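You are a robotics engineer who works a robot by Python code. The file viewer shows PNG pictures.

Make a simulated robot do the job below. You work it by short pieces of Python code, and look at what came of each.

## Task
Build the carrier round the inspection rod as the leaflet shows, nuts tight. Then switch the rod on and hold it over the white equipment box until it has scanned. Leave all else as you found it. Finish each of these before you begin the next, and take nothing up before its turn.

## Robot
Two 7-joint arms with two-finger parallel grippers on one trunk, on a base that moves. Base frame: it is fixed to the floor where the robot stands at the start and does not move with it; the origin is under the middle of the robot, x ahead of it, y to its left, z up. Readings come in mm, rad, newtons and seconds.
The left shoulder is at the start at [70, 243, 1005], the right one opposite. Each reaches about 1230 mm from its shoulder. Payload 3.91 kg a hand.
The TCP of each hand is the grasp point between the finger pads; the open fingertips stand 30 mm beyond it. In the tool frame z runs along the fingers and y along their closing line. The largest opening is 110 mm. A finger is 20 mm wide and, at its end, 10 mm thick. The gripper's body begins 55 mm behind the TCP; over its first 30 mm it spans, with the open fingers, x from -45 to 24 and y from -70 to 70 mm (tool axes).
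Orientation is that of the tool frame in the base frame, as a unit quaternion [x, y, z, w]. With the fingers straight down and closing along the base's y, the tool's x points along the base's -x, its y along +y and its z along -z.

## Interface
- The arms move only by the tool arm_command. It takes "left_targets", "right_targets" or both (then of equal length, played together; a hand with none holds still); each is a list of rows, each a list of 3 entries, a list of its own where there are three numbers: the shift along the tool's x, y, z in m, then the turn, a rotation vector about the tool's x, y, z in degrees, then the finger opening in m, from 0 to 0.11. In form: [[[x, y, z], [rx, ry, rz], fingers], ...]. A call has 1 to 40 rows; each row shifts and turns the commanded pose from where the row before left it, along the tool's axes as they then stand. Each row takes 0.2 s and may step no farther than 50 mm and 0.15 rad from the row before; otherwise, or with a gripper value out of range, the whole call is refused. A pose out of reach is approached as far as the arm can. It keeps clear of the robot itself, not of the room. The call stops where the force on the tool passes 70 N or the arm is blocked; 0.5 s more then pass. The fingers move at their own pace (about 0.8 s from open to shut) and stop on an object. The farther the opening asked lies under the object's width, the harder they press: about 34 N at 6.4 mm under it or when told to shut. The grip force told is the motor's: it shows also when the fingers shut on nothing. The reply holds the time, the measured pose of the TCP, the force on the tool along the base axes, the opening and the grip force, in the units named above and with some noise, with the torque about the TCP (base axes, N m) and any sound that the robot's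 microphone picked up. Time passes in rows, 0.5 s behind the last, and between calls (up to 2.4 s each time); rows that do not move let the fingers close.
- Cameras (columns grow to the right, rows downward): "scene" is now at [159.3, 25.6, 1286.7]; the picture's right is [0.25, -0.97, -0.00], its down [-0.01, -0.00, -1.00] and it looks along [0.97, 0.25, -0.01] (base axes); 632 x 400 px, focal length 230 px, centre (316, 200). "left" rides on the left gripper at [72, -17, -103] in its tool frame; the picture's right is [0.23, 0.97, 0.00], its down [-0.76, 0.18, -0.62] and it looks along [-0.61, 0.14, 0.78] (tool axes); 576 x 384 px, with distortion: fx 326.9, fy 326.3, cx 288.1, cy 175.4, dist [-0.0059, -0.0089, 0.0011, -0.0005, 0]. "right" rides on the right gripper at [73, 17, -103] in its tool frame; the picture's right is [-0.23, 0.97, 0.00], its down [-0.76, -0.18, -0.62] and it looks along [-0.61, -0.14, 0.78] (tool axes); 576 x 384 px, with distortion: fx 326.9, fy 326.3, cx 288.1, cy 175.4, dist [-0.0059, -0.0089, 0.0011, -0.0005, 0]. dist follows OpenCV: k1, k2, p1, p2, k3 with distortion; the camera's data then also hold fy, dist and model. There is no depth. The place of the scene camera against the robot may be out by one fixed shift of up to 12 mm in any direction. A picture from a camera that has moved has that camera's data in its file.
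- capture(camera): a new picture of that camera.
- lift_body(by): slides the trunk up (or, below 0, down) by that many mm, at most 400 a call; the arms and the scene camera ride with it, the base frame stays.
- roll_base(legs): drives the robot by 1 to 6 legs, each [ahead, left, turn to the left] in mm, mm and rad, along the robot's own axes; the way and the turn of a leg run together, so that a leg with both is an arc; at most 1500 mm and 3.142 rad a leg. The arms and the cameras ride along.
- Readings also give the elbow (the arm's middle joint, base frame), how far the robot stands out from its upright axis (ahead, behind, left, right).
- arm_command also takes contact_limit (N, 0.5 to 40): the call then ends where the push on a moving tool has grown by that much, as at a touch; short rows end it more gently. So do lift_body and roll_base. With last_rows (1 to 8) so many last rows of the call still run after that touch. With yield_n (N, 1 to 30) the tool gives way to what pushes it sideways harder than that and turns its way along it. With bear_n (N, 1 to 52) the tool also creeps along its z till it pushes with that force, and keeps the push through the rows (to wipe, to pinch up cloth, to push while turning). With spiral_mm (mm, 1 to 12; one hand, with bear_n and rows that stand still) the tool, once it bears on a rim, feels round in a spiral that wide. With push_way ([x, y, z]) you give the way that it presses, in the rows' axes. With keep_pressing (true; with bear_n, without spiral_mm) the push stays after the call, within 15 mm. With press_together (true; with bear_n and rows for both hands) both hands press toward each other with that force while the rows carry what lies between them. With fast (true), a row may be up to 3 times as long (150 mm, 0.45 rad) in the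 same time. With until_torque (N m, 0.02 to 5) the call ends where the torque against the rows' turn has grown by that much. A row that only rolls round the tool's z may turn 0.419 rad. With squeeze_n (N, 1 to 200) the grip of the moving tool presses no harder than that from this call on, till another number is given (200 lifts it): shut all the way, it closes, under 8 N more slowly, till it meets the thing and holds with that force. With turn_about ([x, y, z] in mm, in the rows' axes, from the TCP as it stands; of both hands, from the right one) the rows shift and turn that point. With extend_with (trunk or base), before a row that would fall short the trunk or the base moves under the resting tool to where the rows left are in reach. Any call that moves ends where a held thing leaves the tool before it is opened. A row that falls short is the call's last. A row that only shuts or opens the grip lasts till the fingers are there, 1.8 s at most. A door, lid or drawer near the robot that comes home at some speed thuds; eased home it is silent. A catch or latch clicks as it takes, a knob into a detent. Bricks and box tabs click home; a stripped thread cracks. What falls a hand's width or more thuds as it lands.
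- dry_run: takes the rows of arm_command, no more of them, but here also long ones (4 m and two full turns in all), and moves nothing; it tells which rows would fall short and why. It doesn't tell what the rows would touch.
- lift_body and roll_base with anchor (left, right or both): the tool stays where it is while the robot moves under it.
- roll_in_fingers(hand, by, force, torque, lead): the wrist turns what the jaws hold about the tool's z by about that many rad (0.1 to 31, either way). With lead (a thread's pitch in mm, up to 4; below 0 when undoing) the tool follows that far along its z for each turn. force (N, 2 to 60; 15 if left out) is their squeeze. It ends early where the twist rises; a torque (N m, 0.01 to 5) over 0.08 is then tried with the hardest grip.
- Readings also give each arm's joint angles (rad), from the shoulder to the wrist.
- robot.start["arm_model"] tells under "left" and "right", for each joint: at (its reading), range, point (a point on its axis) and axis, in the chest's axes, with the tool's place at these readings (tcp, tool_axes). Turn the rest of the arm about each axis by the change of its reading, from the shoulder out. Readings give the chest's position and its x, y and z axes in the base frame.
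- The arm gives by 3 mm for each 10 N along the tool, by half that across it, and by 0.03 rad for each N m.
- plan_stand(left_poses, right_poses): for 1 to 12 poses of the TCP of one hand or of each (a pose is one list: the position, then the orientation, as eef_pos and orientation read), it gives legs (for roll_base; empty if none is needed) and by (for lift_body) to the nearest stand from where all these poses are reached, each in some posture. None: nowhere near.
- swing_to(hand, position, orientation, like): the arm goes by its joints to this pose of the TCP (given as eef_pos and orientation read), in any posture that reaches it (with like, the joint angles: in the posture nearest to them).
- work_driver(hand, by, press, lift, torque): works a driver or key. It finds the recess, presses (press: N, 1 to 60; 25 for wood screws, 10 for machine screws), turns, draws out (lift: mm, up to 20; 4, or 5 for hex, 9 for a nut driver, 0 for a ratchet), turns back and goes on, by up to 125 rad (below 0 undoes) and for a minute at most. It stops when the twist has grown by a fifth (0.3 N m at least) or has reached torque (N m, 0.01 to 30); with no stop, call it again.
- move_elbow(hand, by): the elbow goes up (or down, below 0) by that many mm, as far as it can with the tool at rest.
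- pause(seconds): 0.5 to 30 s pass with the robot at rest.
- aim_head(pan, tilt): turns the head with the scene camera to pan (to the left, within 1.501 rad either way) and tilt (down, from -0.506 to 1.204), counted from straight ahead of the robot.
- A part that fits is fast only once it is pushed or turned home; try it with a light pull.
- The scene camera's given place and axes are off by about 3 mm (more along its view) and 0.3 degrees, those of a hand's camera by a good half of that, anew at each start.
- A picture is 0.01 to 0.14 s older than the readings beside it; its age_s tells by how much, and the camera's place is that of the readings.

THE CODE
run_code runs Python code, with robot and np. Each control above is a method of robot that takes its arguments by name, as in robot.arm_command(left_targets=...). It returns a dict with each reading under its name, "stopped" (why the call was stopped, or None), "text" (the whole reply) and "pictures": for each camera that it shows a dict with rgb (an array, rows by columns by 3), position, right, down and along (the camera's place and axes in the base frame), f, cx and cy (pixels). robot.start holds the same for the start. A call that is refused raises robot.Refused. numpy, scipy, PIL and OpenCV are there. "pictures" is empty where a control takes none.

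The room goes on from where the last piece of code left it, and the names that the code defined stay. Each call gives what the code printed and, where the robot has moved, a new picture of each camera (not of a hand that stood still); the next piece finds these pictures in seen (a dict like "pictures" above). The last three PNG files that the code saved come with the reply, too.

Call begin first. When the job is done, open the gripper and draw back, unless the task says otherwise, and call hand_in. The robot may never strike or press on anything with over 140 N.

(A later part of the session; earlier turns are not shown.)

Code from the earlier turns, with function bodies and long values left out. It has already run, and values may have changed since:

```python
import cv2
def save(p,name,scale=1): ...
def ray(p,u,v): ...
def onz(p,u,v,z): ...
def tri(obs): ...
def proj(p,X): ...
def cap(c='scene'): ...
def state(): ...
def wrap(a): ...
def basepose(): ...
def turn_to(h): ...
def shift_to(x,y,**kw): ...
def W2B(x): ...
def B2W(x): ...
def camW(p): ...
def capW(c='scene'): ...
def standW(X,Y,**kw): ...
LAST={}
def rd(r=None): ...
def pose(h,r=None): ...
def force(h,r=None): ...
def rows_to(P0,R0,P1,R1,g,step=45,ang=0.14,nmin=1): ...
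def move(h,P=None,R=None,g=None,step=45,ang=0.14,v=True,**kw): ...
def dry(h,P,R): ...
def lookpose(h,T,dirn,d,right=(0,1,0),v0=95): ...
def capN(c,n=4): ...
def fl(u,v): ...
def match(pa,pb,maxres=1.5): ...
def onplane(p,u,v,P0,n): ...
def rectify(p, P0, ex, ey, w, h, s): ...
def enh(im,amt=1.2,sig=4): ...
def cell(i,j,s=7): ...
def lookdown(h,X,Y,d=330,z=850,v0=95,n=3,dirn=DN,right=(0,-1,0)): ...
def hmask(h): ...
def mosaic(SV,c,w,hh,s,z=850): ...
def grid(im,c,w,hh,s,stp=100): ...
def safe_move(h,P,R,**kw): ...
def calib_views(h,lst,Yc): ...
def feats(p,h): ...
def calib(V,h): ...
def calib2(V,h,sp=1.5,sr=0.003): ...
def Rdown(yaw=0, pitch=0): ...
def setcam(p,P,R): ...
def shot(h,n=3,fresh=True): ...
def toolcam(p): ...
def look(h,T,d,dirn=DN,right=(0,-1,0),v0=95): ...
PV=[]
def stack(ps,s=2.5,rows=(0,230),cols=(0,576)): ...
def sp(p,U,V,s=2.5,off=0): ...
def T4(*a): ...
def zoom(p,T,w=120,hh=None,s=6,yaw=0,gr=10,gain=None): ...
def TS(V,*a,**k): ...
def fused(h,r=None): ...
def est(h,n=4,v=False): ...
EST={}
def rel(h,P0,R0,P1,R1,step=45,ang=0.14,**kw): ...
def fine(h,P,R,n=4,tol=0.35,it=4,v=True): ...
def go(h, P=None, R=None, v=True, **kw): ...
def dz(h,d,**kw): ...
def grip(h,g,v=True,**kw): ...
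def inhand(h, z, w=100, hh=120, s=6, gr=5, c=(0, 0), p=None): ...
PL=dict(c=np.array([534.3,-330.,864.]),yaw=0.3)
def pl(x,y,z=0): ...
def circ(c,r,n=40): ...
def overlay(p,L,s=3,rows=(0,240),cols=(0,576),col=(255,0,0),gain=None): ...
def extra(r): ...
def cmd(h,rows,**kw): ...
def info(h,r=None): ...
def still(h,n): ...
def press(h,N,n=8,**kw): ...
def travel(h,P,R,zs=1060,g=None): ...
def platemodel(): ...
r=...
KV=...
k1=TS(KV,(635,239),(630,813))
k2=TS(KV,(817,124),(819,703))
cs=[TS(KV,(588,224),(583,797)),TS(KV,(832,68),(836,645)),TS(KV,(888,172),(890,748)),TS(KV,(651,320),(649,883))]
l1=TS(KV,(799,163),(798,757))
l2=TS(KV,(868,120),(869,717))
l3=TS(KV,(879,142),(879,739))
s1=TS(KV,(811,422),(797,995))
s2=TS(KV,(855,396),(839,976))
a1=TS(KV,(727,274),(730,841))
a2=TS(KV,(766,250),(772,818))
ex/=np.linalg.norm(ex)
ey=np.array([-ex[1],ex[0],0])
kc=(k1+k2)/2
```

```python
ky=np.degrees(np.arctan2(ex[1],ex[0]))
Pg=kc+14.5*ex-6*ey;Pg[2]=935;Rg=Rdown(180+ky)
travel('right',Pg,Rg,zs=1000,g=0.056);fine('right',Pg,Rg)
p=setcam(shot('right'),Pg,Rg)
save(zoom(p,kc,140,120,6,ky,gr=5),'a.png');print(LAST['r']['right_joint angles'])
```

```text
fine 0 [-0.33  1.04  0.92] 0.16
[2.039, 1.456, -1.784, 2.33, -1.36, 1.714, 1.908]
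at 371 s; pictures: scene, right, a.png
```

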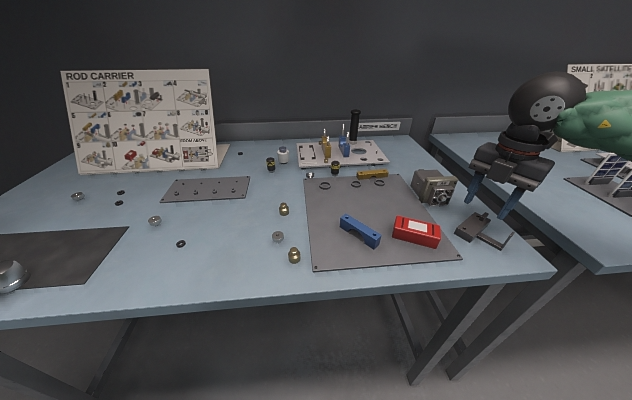

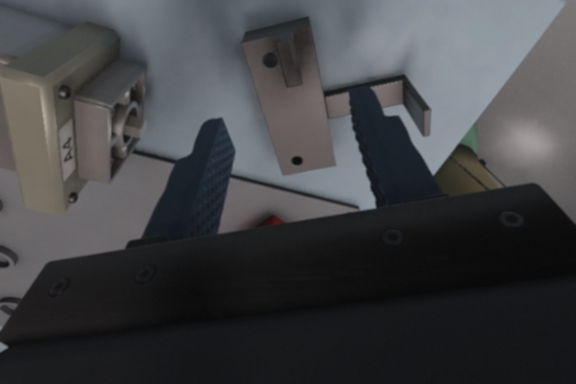

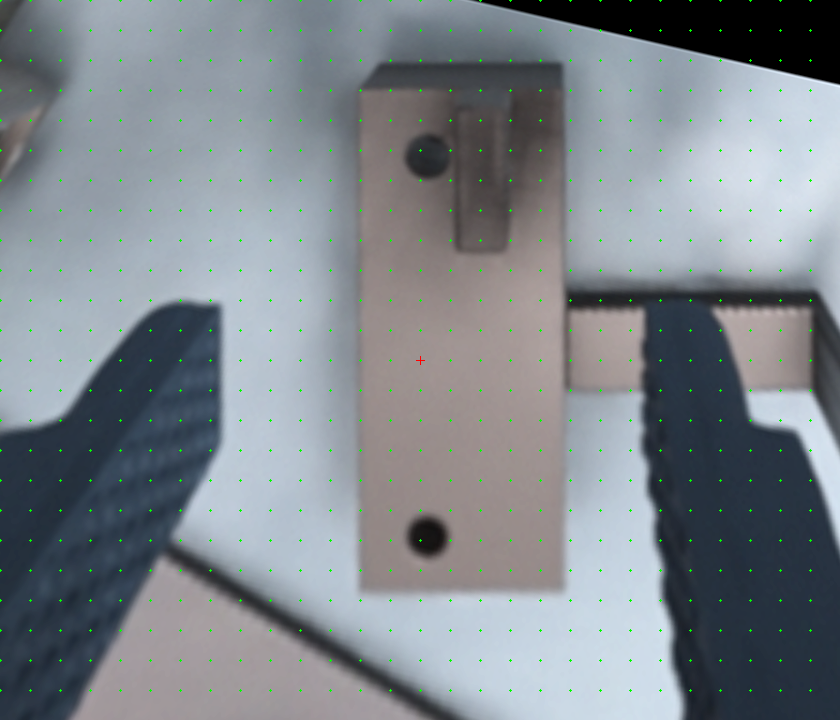

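```python
def zpt(T,U,V,w,hh,s,yaw=0):
    c,sn=np.cos(np.radians(yaw)),np.sin(np.radians(yaw))
    return np.array(T,float)+((U+.5)/s-w/2)*np.array([sn,-c,0])+((V+.5)/s-hh/2)*np.array([-c,-sn,0])
for (a,b),uv in zip([((635,239),(630,813)),((817,124),(819,703))],[(427,537),(427,156)]):
    print(tri([sp(KV[0],*a),sp(KV[1],*b,off=575),(p,*proj(p,zpt(kc,*uv,140,120,6,ky)))]))
go('right',Pg+0.7*ex-0.8*ey+[0,0,-49],step=10,contact_limit=8)
grip('right',0.0);zg=fused('right')[0][2];print(zg)
dz('right',60,step=15)
save(inhand('right',zg-870.5,140,120,s=6),'a.png')
```

```text
(array([ 116.327, -527.019,  870.657]), [0.6, 0.9, 0.7])
(array([ 149.918, -582.505,  870.83 ]), [0.6, 0.8, 0.6])
right P [ 133.8 -571.2  885.8] z [-0.004 -0.003 -1.   ] yaw 121.2 F [ 0.9 -0.5  0.1] T [ 0.02 -0.03  0.01] gap 56.5 gf 0.0 
right P [ 134.2 -571.   885.9] z [ 0.003 -0.006 -1.   ] yaw 121.2 F [-0.2  0.3 -1.1] T [0.06 0.03 0.04] gap 35.3 gf 34.1 
886.3806667704072
right P [ 135.4 -570.2  945.1] z [ 0.003 -0.006 -1.   ] yaw 121.2 F [ 0.5 -0.3 -2.1] T [-0.   -0.02  0.  ] gap 35.3 gf 34.8
at 376 s; pictures: scene, right, a.png
```

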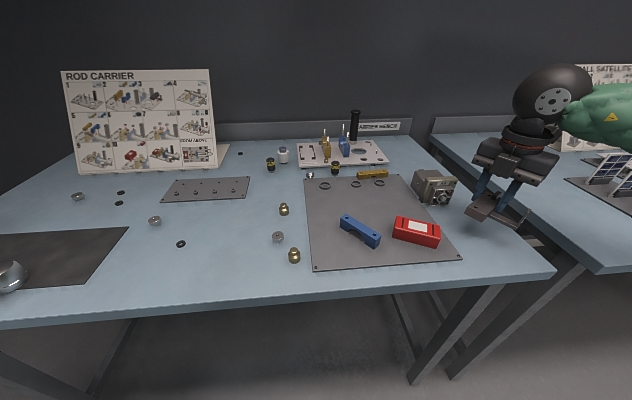

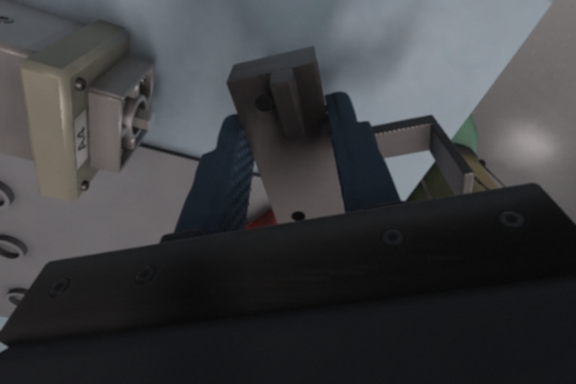

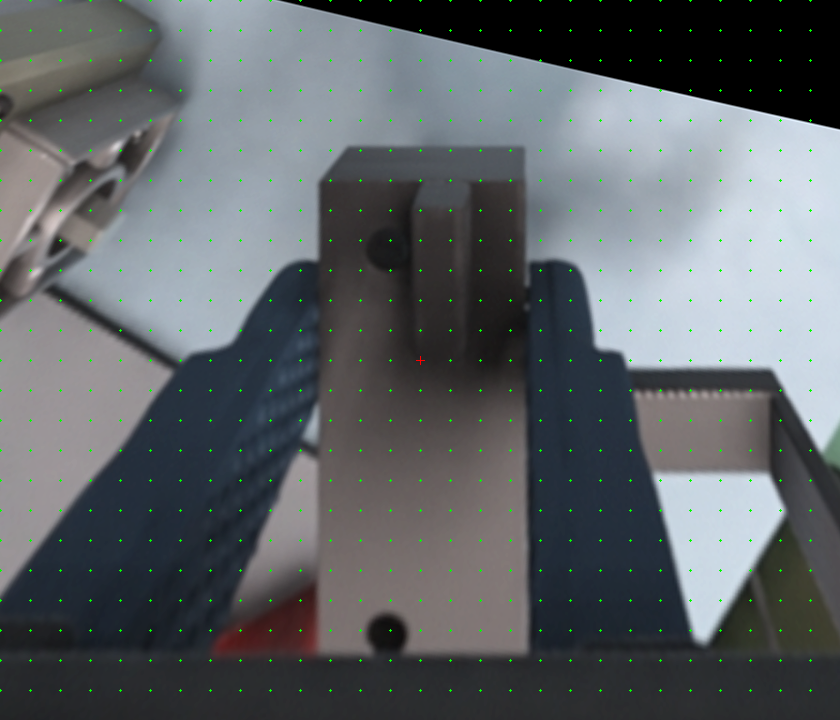

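```python
Rp=Rdown(180+PL['yaw']);Pp=pl(20.9,-130.7,0);Pp[2]=1000
travel('right',Pp,Rp,zs=1070);p1=shot('right')
Pp[2]=935;go('right',Pp,step=8,contact_limit=6);fine('right',Pp,Rp)
p=setcam(shot('right'),Pp,Rp);save(np.vstack([overlay(p1,platemodel()),overlay(p,platemodel())]),'a.png')
```

```text
right P [ 555.4 -459.3  934.5] z [-0.004  0.005 -1.   ] yaw -179.9 F [ 0.   0.9 -0.8] T [-0.01 -0.03 -0.04] gap 35.3 gf 34.2 
fine 3 [ 0.22  0.99 -0.05] 0.17
at 399 s; pictures: scene, right, a.png
```

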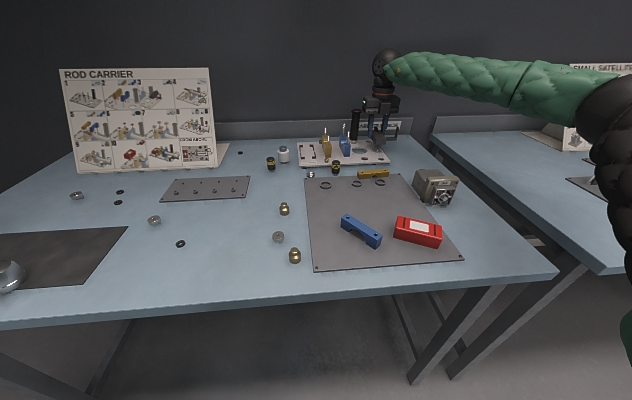

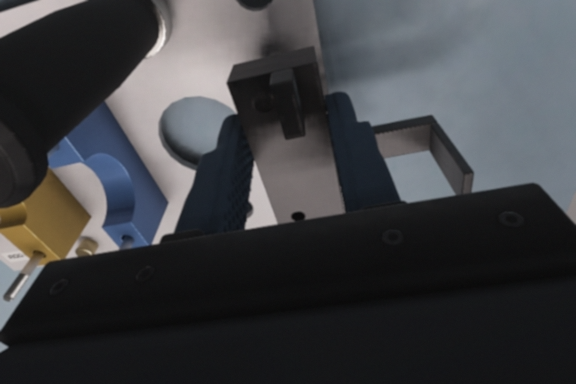

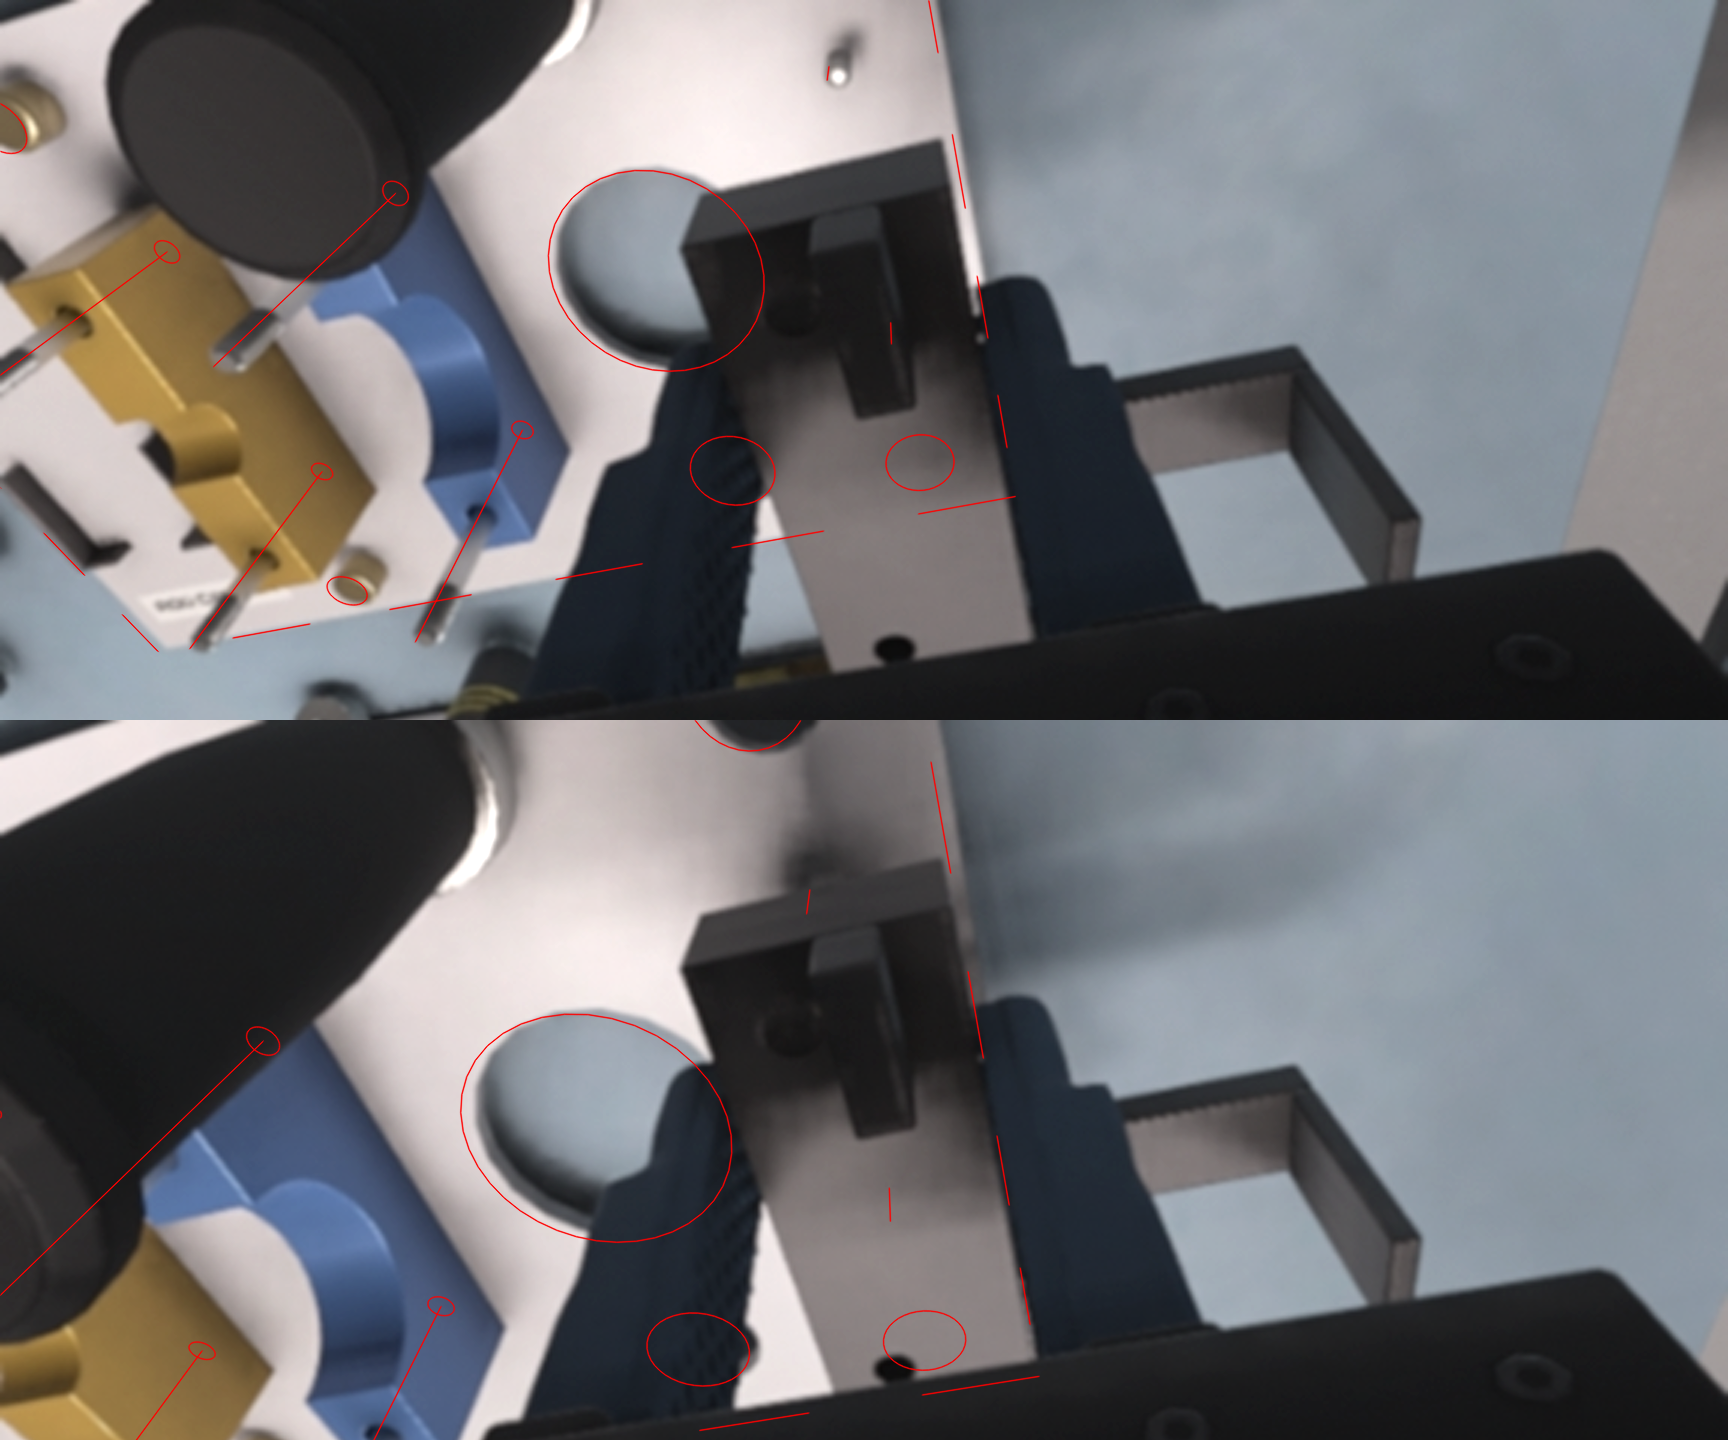

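```python
from scipy.ndimage import map_coordinates,gaussian_filter1d
def projN(p,X):
    q=np.asarray(X)-p['position'];x=q@p['right'];y=q@p['down'];z=q@p['along'];x=x/z;y=y/z
    k1,k2,p1_,p2_,k3=p['dist'];r2=x*x+y*y;f=1+k1*r2+k2*r2*r2
    x,y=x*f+2*p1_*x*y+p2_*(r2+2*x*x),y*f+p1_*(r2+2*y*y)+2*p2_*x*y
    return p['cx']+p['f']*x,p['cy']+p['fy']*y,z
def edgepts():
    E=[]
    for y in np.arange(-145,146,5.): E+=[(-91,y,-1,0),(91,y,1,0)]
    for x in np.arange(-87,88,5.): E+=[(x,149.5,0,1),(x,-149.5,0,-1)]
    for cx,cy,r in[(0,-69.3,27.5),(-63,-69.2,12.5),(72.5,-123.8,10),(-72.5,-123.8,10)]:
        for t in np.arange(0,2*np.pi,3/r): E.append((cx+r*np.cos(t),cy+r*np.sin(t),-np.cos(t),-np.sin(t)))
    return np.array(E)
EP=edgepts()
def locplate(p,rng=5,fityaw=True,v=True):
    ts=np.arange(-rng-2,rng+2.01,0.2);rows=[];img=p['rgb'].astype(float)
    for x,y,nx,ny in EP:
        X=np.array([pl(x+nx*t,y+ny*t) for t in(ts[0],ts[-1])]);X=X[0]+(X[1]-X[0])*np.linspace(0,1,len(ts))[:,None]
        u,w,z=projN(p,X)
        if z.min()<50 or u.min()<2 or u.max()>573 or w.min()<2 or w.max()>215: continue
        R_=map_coordinates(img[...,0],[w,u],order=1);B_=map_coordinates(img[...,2],[w,u],order=1)
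        g=-gaussian_filter1d(R_,2,order=1);k=np.argmax(g[8:-8])+8
        a=max(k-10,0);b=min(k+10,len(ts)-1)
        if R_[a]<B_[a]*0.99 or R_[a]<60 or R_[b]>R_[a]*0.9 or R_[b]<R_[a]*0.22: continue
        rows.append((nx,ny,-nx*y+ny*x,ts[k]))
    A=np.array(rows);best=None;rs=np.random.RandomState(0);m=3 if fityaw else 2
    for i in range(600):
        j=rs.choice(len(A),m+1,replace=False);s=np.linalg.lstsq(A[j,:m],A[j,3],rcond=1e-4)[0]
        inl=np.abs(A[:,:m]@s-A[:,3])<0.6
        if best is None or inl.sum()>best.sum(): best=inl
    s=np.linalg.lstsq(A[best,:m],A[best,3],rcond=None)[0];s=np.r_[s,0][:3]
    if v: print('plate fit',s[:2].round(2),round(np.degrees(s[2]),2),'inl',best.sum(),'/',len(A),'nx',(np.abs(A[best,0])>.7).sum(),'ny',(np.abs(A[best,1])>.7).sum())
    c=pl(s[0],s[1]);return dict(c=c,yaw=PL['yaw']+np.degrees(s[2]))
for q in PV[:4]: locplate(q)
locplate(p1);locplate(p1,fityaw=False);locplate(p,fityaw=False);print(LAST['r']['robot x, y, heading'])
```

```text
plate fit [0.52 1.23] -0.01 inl 134 / 168 nx 76 ny 58
plate fit [-0.8   0.17] 0.01 inl 178 / 193 nx 83 ny 96
plate fit [0.16 0.01] 0.11 inl 174 / 235 nx 112 ny 63
plate fit [ 0.54 -0.5 ] -0.01 inl 176 / 212 nx 98 ny 79
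plate fit [ 0.43 -1.98] -0.12 inl 68 / 86 nx 40 ny 28
plate fit [ 0.4  -1.98] 0.0 inl 68 / 86 nx 40 ny 28
plate fit [ 0.13 -3.46] 0.0 inl 35 / 50 nx 18 ny 17
[1187.4, -2369.8, -1.418]
at 399 s; pictures: none, as the robot has not moved
```

```python
go('right',EST['right'][0]+[0.3,-2.1,0])
r=dz('right',-38,step=3,contact_limit=5)
```

```text
right P [ 555.2 -462.   933.5] z [ 0.001 -0.002 -1.   ] yaw -179.8 F [ 1.1 -0.2 -0.9] T [ 0.03 -0.01  0.02] gap 35.3 gf 33.5 
   >> stopped in row 10 (right hand): the force on the tool changed by as much as was asked; the commanded pose now lies on the row's line, as far along as the tool got
right P [ 556.4 -463.1  911.3] z [-0.    -0.003 -1.   ] yaw -179.7 F [-0.4 -0.1 -2.2] T [ 0.03 -0.04  0.01] gap 35.3 gf 34.0 STOP
at 402 s; pictures: scene, right
```

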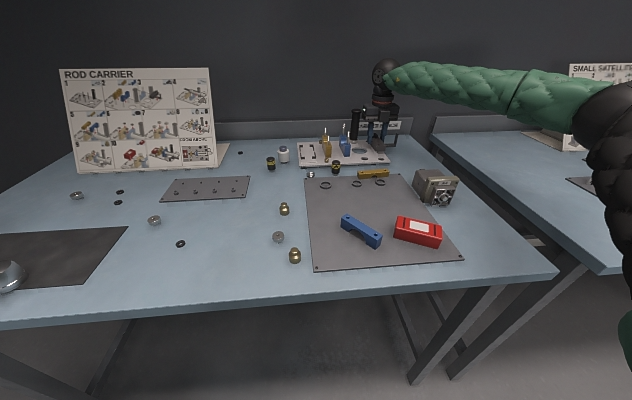

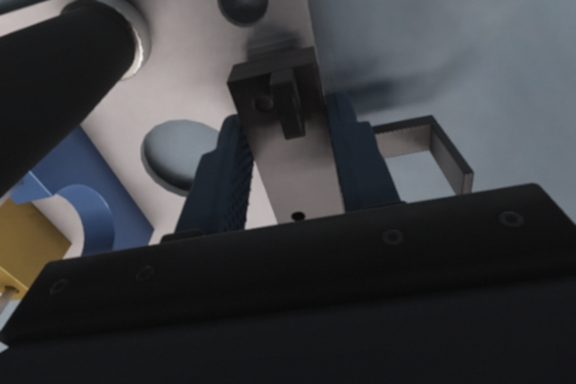

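```python
p=shot('right');print(p['TP'],p['TR'])
locplate(p,fityaw=False)
T=pl(40,-110)
def zoomover(p,T,L,w,hh,s,yaw=0):
    im=zoom(p,T,w,hh,s,yaw,gr=0);c,sn=np.cos(np.radians(yaw)),np.sin(np.radians(yaw))
    for l in L:
        pts=[]
        for x in l:
            d=np.array(x)-p['position'];q=p['position']+d*(T[2]-p['position'][2])/d[2]-T
            pts.append([(q@[sn,-c,0]+w/2)*s-.5,(q@[-c,-sn,0]+hh/2)*s-.5])
        cv2.polylines(im,[np.round(np.array(pts)*16).astype(np.int32)],False,(255,0,0),1,cv2.LINE_AA,4)
    return im
save(np.hstack([zoomover(p,T,platemodel(),130,130,6),inhand('right',15.9+1.1,130,130,6,p=p)]),'a.png')
```

```text
[ 556.29  -462.504  910.872] [[ 1.     0.006 -0.   ]
 [ 0.006 -1.    -0.002]
 [-0.     0.002 -1.   ]]
plate fit [-0.39 -2.5 ] 0.0 inl 36 / 51 nx 20 ny 16
at 402 s; pictures: scene, a.png
```

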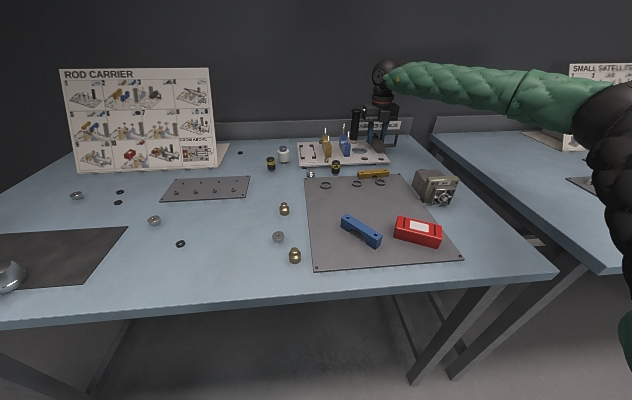

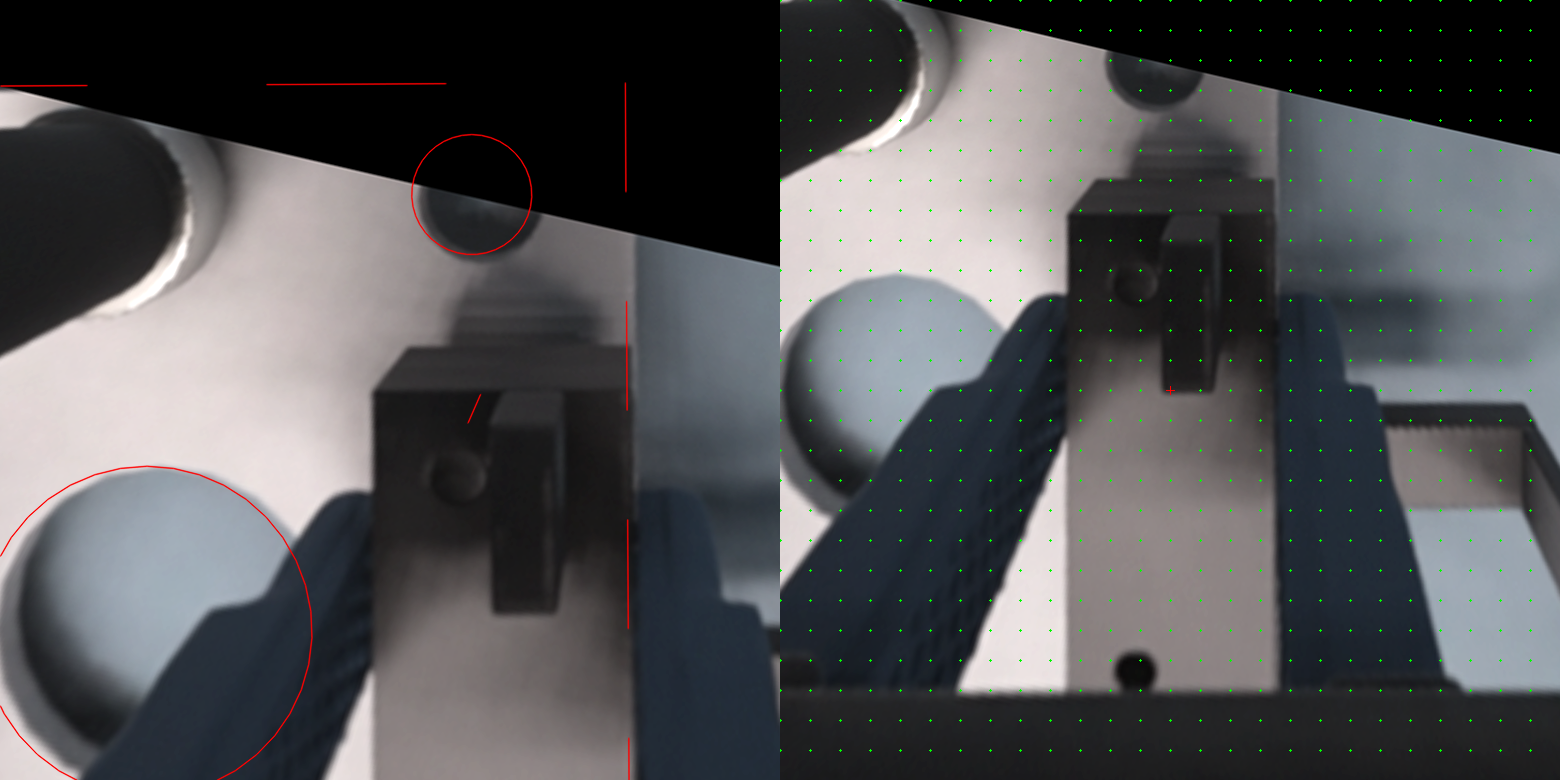

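```python
dz('right',2,v=False);go('right',EST['right'][0]+[-0.9,0.3,0],v=False)
r=dz('right',-16,step=2,contact_limit=5)
if EST['right'][0][2]>903:
    press('right',10,n=4,spiral_mm=3)
```

```text
>> stopped in row 3 (right hand): the force on the tool changed by as much as was asked; the commanded pose now lies on the row's line, as far along as the tool got
right P [ 555.8 -462.7  911.9] z [-0.    -0.006 -1.   ] yaw -179.8 F [-0.1 -0.8 -1.9] T [-0.05 -0.06 -0.02] gap 35.3 gf 34.2 STOP
   >> the right tool went since the first touch: [-0.5, -0.8, -11.1] | stopped in row 4 (right hand): it sank and bears again, or is held from two sides; the commanded pose is now the measured one
right P [ 556.6 -463.3  900.8] z [ 0.002  0.001 -1.   ] yaw -179.4 F [-0.2 -0.8  2.2] T [ 0.07 -0.1   0.02] gap 35.3 gf 33.5 STOP
at 408 s; pictures: scene, right
```

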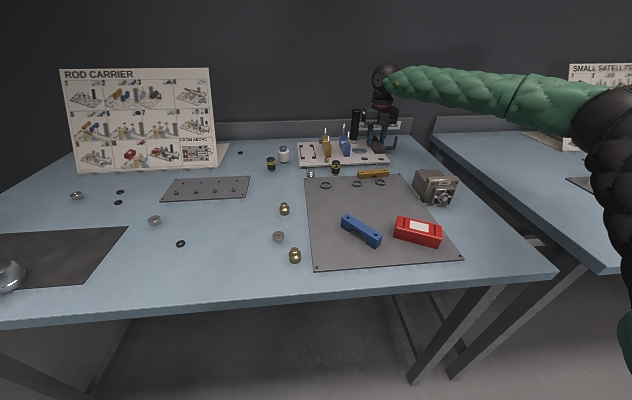

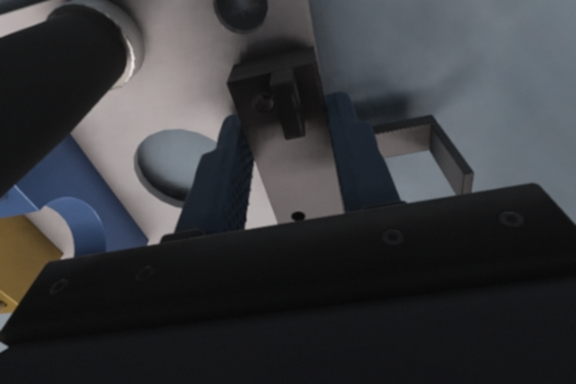

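```python
press('right',10)
grip('right',0.05)
dz('right',140,step=15)
q=look('right',pl(0,-90),300)
PL=locplate(q);print(PL)
save(overlay(q,platemodel()),'a.png')
```

```text
right P [ 556.2 -463.2  900.8] z [ 0.007  0.001 -1.   ] yaw -179.3 F [-2.3 -0.5  6.4] T [ 0.03 -0.22  0.02] gap 35.3 gf 33.8 
right P [ 556.2 -463.2  901.5] z [ 0.007 -0.002 -1.   ] yaw -179.3 F [-0.7  0.3  0.5] T [ 0.02 -0.03  0.  ] gap 50.3 gf 0.1 
right P [ 555.5 -464.1 1036.3] z [ 0.006 -0.    -1.   ] yaw -179.4 F [ 0.6  0.1 -0.3] T [ 0.    0.   -0.02] gap 50.3 gf 0.1 
plate fit [-0.02 -0.92] -0.03 inl 136 / 175 nx 78 ny 59
{'c': array([ 534.283, -330.918,  864.   ]), 'yaw': np.float64(0.2707504075681595)}
at 415 s; pictures: scene, right, a.png
```

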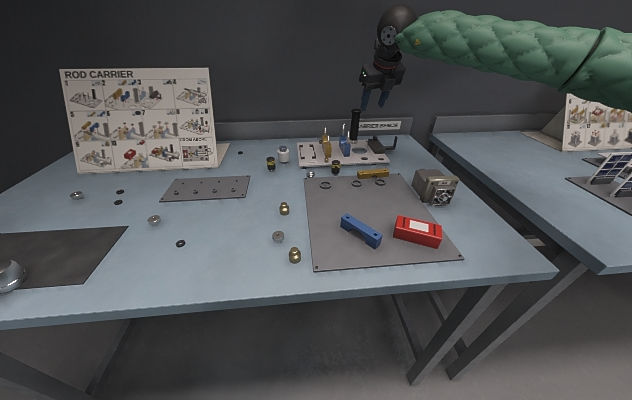

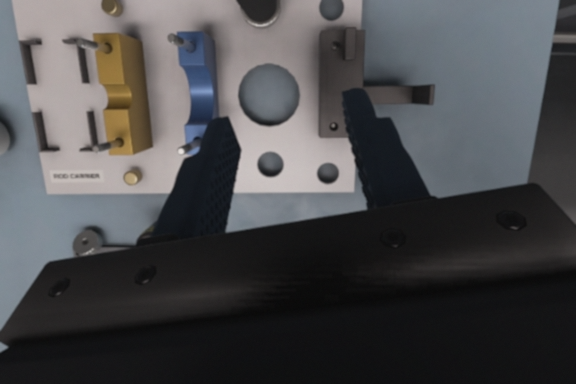

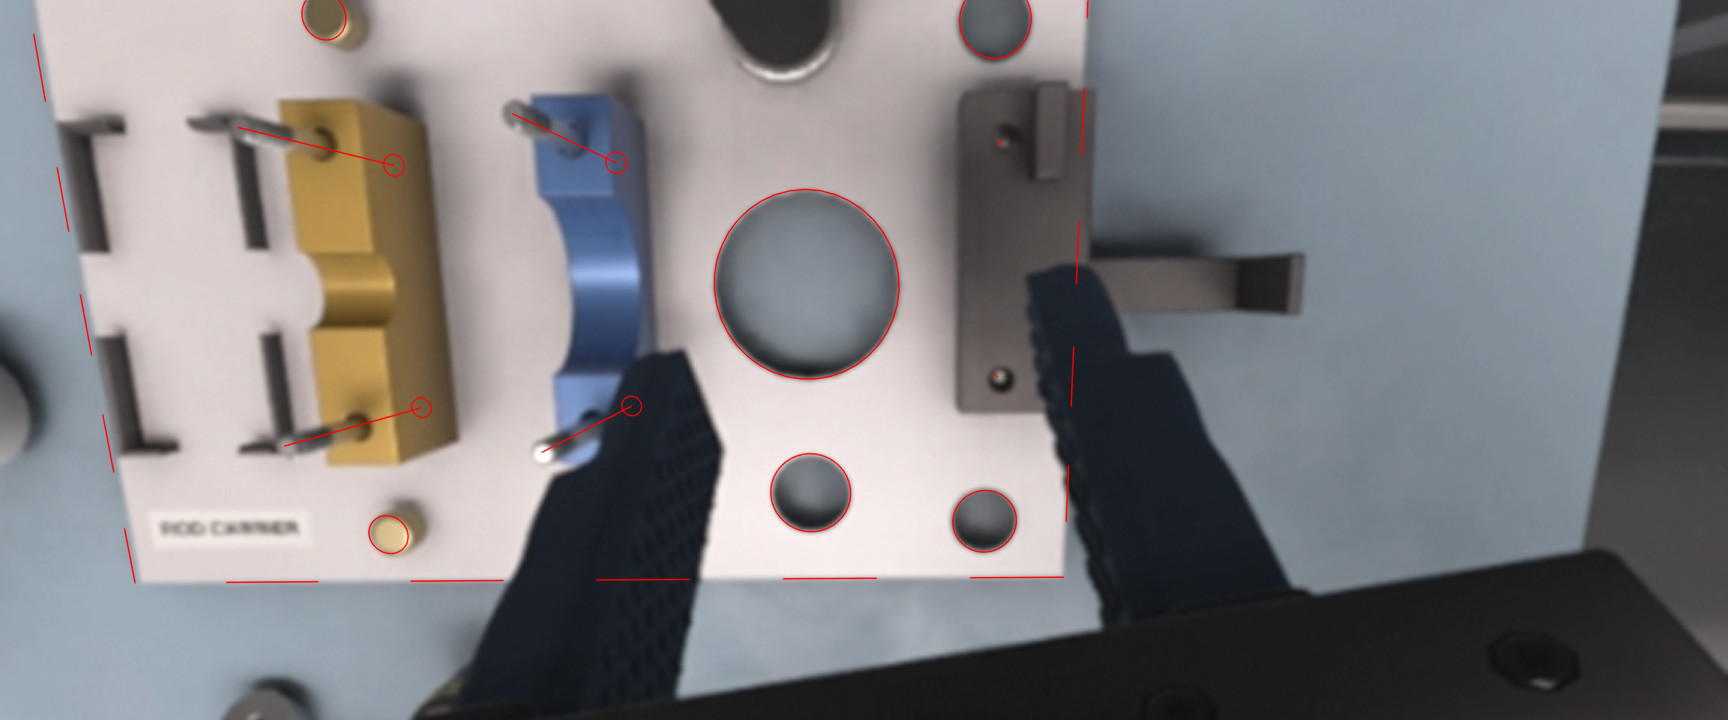

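```python
travel('right',[250,-560,1120],Rdown(180),g=0.11)
rd(robot.aim_head(pan=0.3,tilt=0.6))
travel('left',[200,420,1080],Rdown(180),g=0.11);print(LAST['r']['left_joint angles'],B2W(LAST['r']['left_elbow']))
rt=[-0.66,-0.75,0]
RV=[look('left',[125,460,872],330,right=rt),look('left',[125,460,872],330,[-0.35,0.3,-0.9],right=rt),look('left',[125,460,872],330,[0.2,-0.2,-0.9],right=rt)]
save(stack(RV),'a.png')
```

```text
[2.602, 1.431, -2.155, 1.943, -1.288, 1.923, 0.527] [-226.386  619.596 1087.1  ]
at 429 s; pictures: scene, right, left, a.png
```

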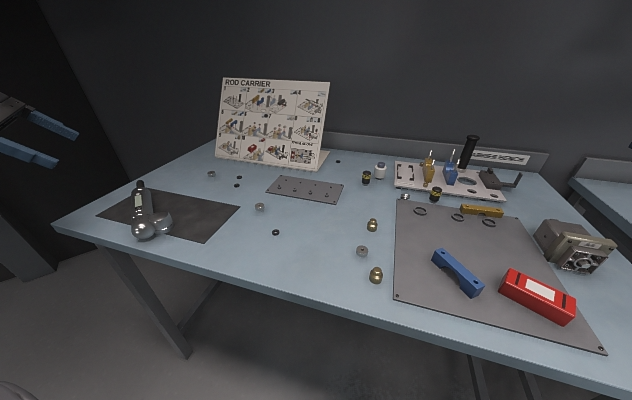

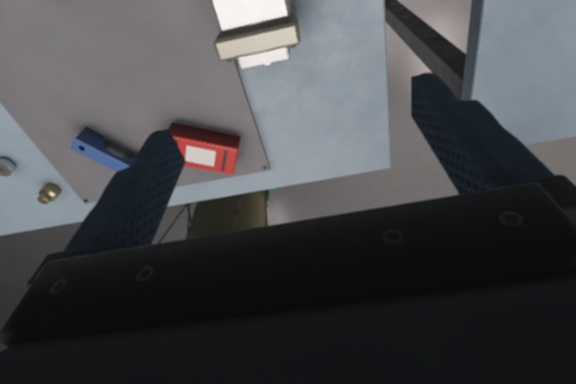

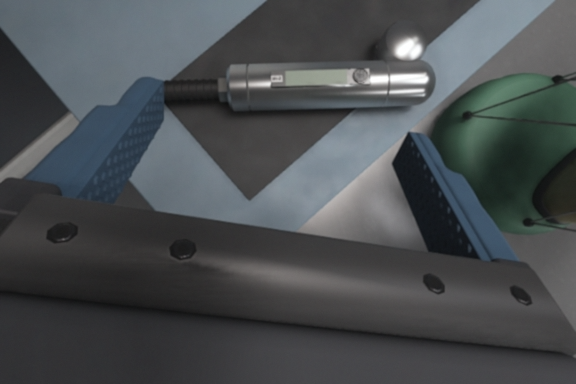

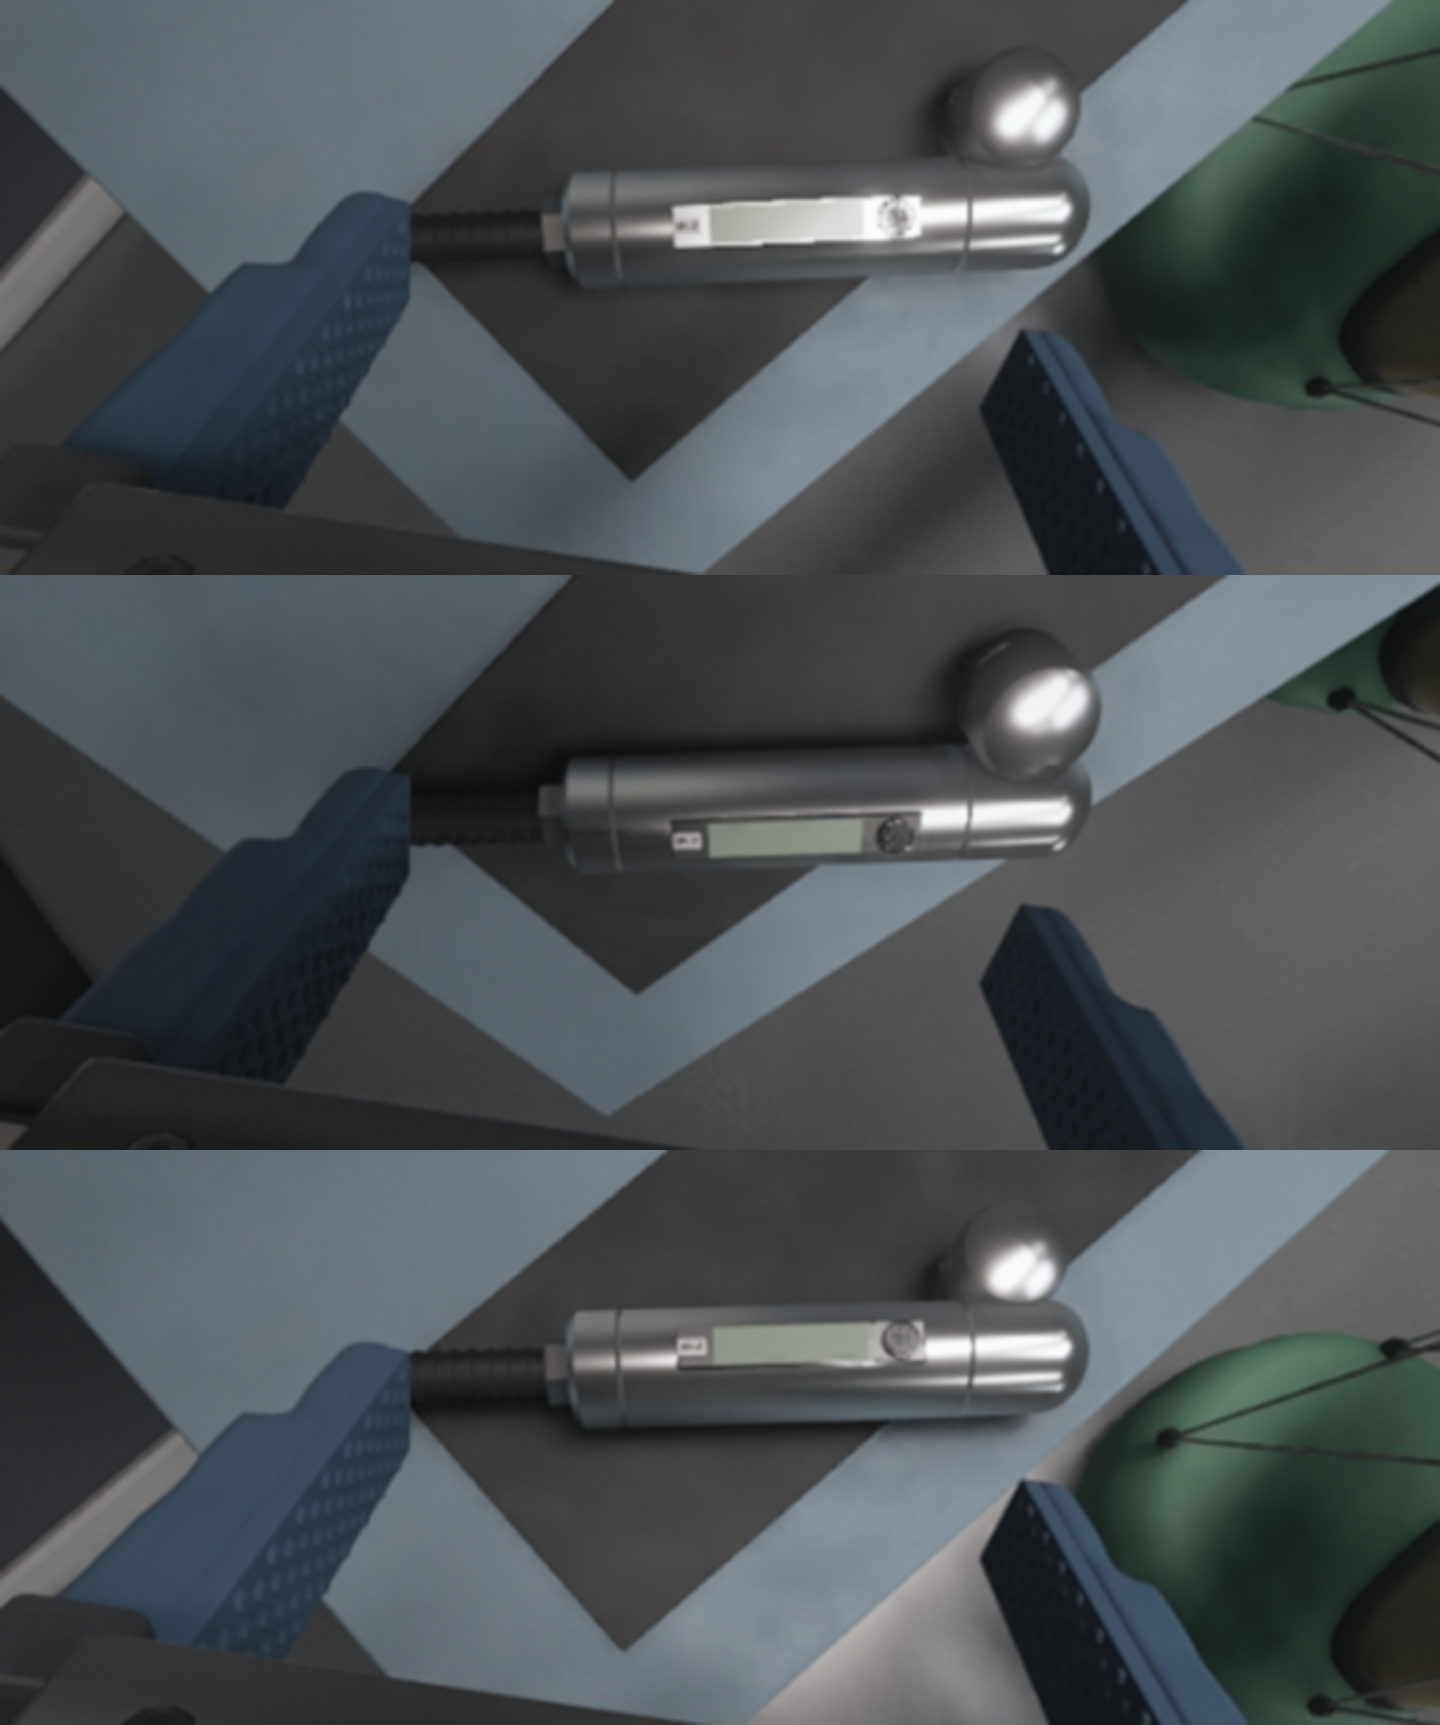

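```python
d1=TS(RV,(709,206),(709,824),(713,1328));d2=TS(RV,(863,199),(862,818),(868,1323));d3=TS(RV,(864,237),(861,852),(869,1361));d4=TS(RV,(710,244),(710,858),(714,1365))
bt=TS(RV,(897,216),(896,835),(902,1339));print('mat corner');TS(RV,(632,482),(637,994),(623,1650))
dc=(d1+d2+d3+d4)/4;ax=(d2+d3-d1-d4);ax/=np.linalg.norm(ax);print(dc,ax,np.degrees(np.arctan2(ax[1],ax[0])))
ry=np.degrees(np.arctan2(ax[1],ax[0]))
q=look('left',dc,190,[-0.15,0.13,-0.9],right=rt)
q2=look('left',dc-ax*60,300,[-0.15,0.13,-0.9],right=rt)
save(zoom(q,dc,120,50,13,ry+90,gr=0),'a.png')
save(np.vstack([zoom(x,[dc[0],dc[1],874.5],360,130,4,ry+90,gr=10) for x in (RV[0],q2)]),'b.png')
```

```text
[136.2 455.7 897.3] [0.2, 0.1, 0.3]
[101.1 412.7 897.2] [0.2, 0.5, 0.6]
[ 90.4 421.1 896.9] [0.2, 0.1, 0.2]
[125.8 464.5 897.7] [0.3, 0.1, 0.3]
[ 88.3 407.4 898.2] [0.2, 0.0, 0.2]
mat corner
[ 72.7 560.3 852.3] [0.4, 0.2, 0.3]
[113.377 438.493 897.29 ] [-0.632 -0.775 -0.008] -129.2167317141596
at 432 s; pictures: scene, left, a.png, b.png
```

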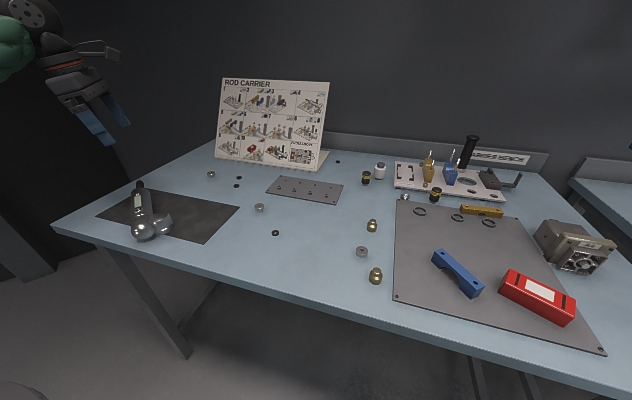

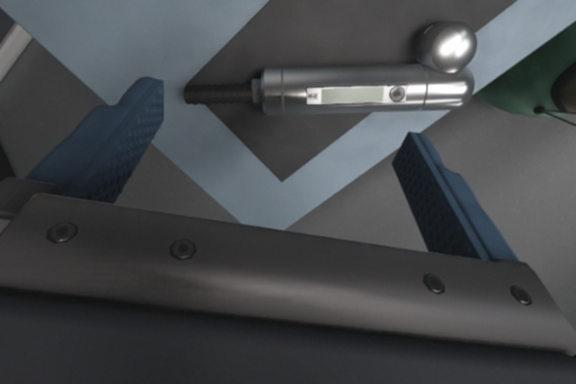

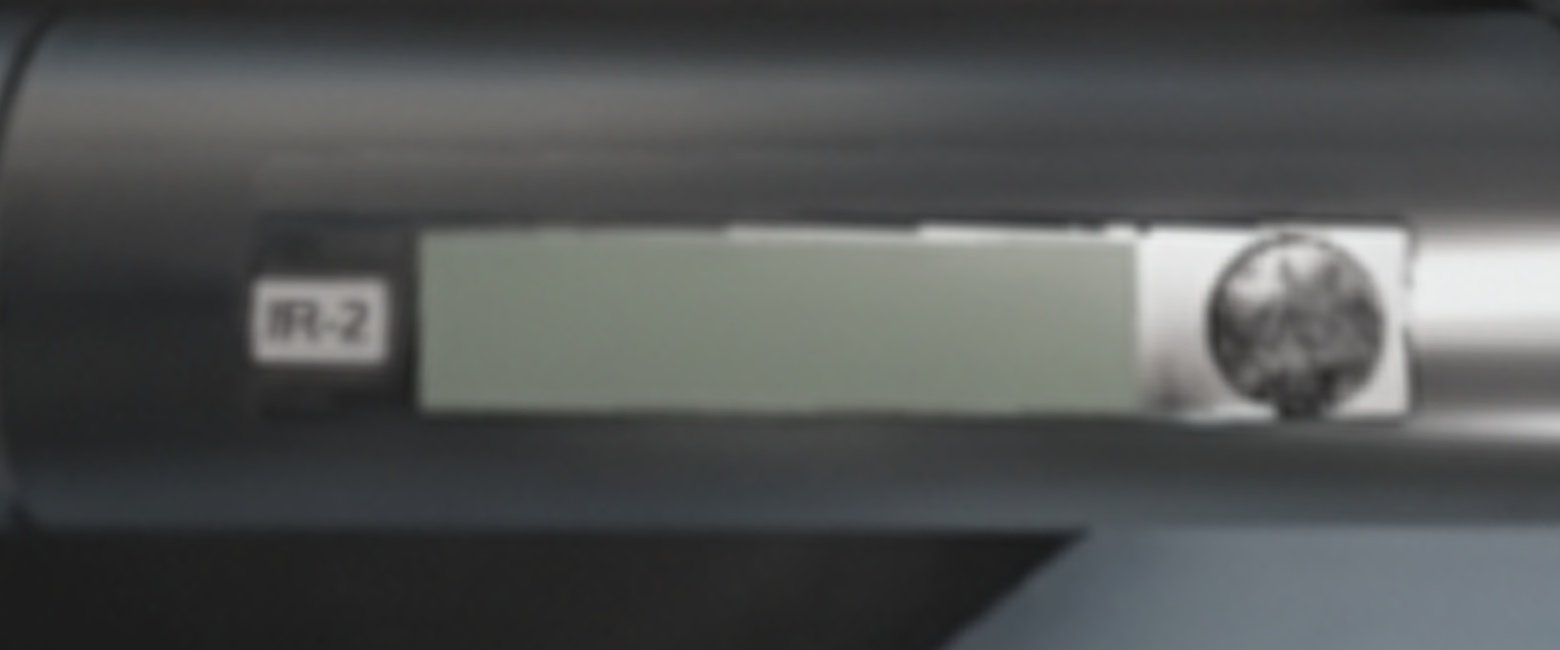

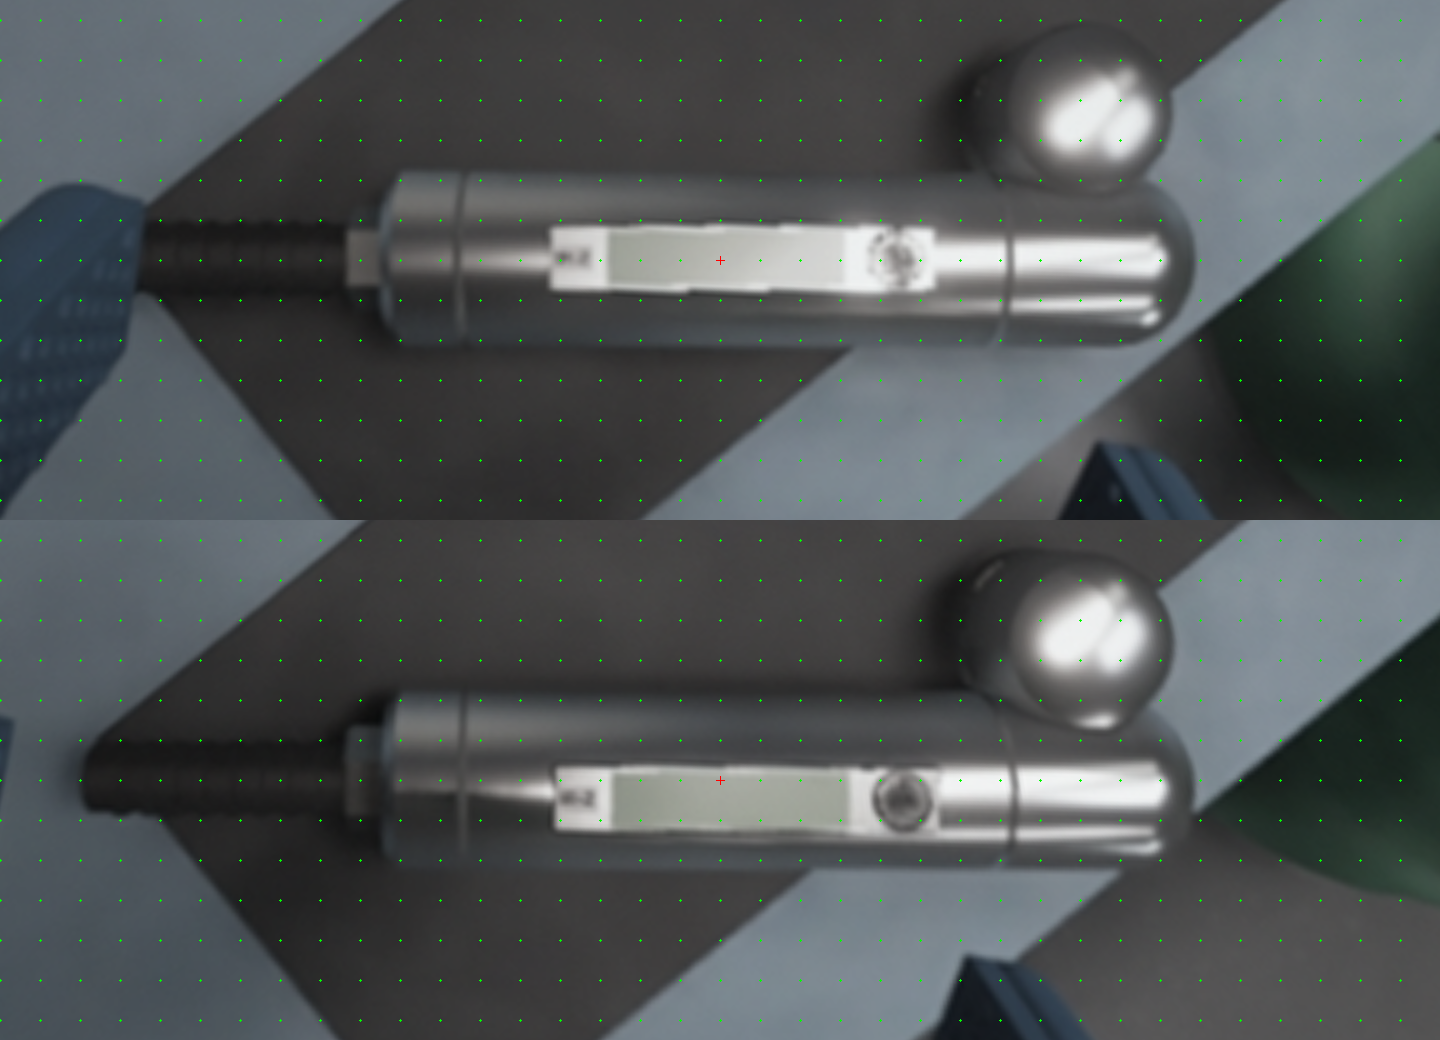

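```python
ROD=dict(dc=dc,ax=np.array([ax[0],ax[1],0])/np.hypot(ax[0],ax[1]),yaw=ry)
travel('left',[150,430,1060],Rdown(110),g=0.07)
travel('right',[450,-450,1120],Rdown(180))
HV=[look('right',pl(20,-130),330),look('right',pl(20,-130),330,[0.5,0,-0.87]),look('right',pl(30,-110,40),330,[0.3,0.45,-0.85],right=[0.7,-0.7,0])]
save(stack(HV),'a.png')
```

```text
at 442 s; pictures: scene, right, left, a.png
```

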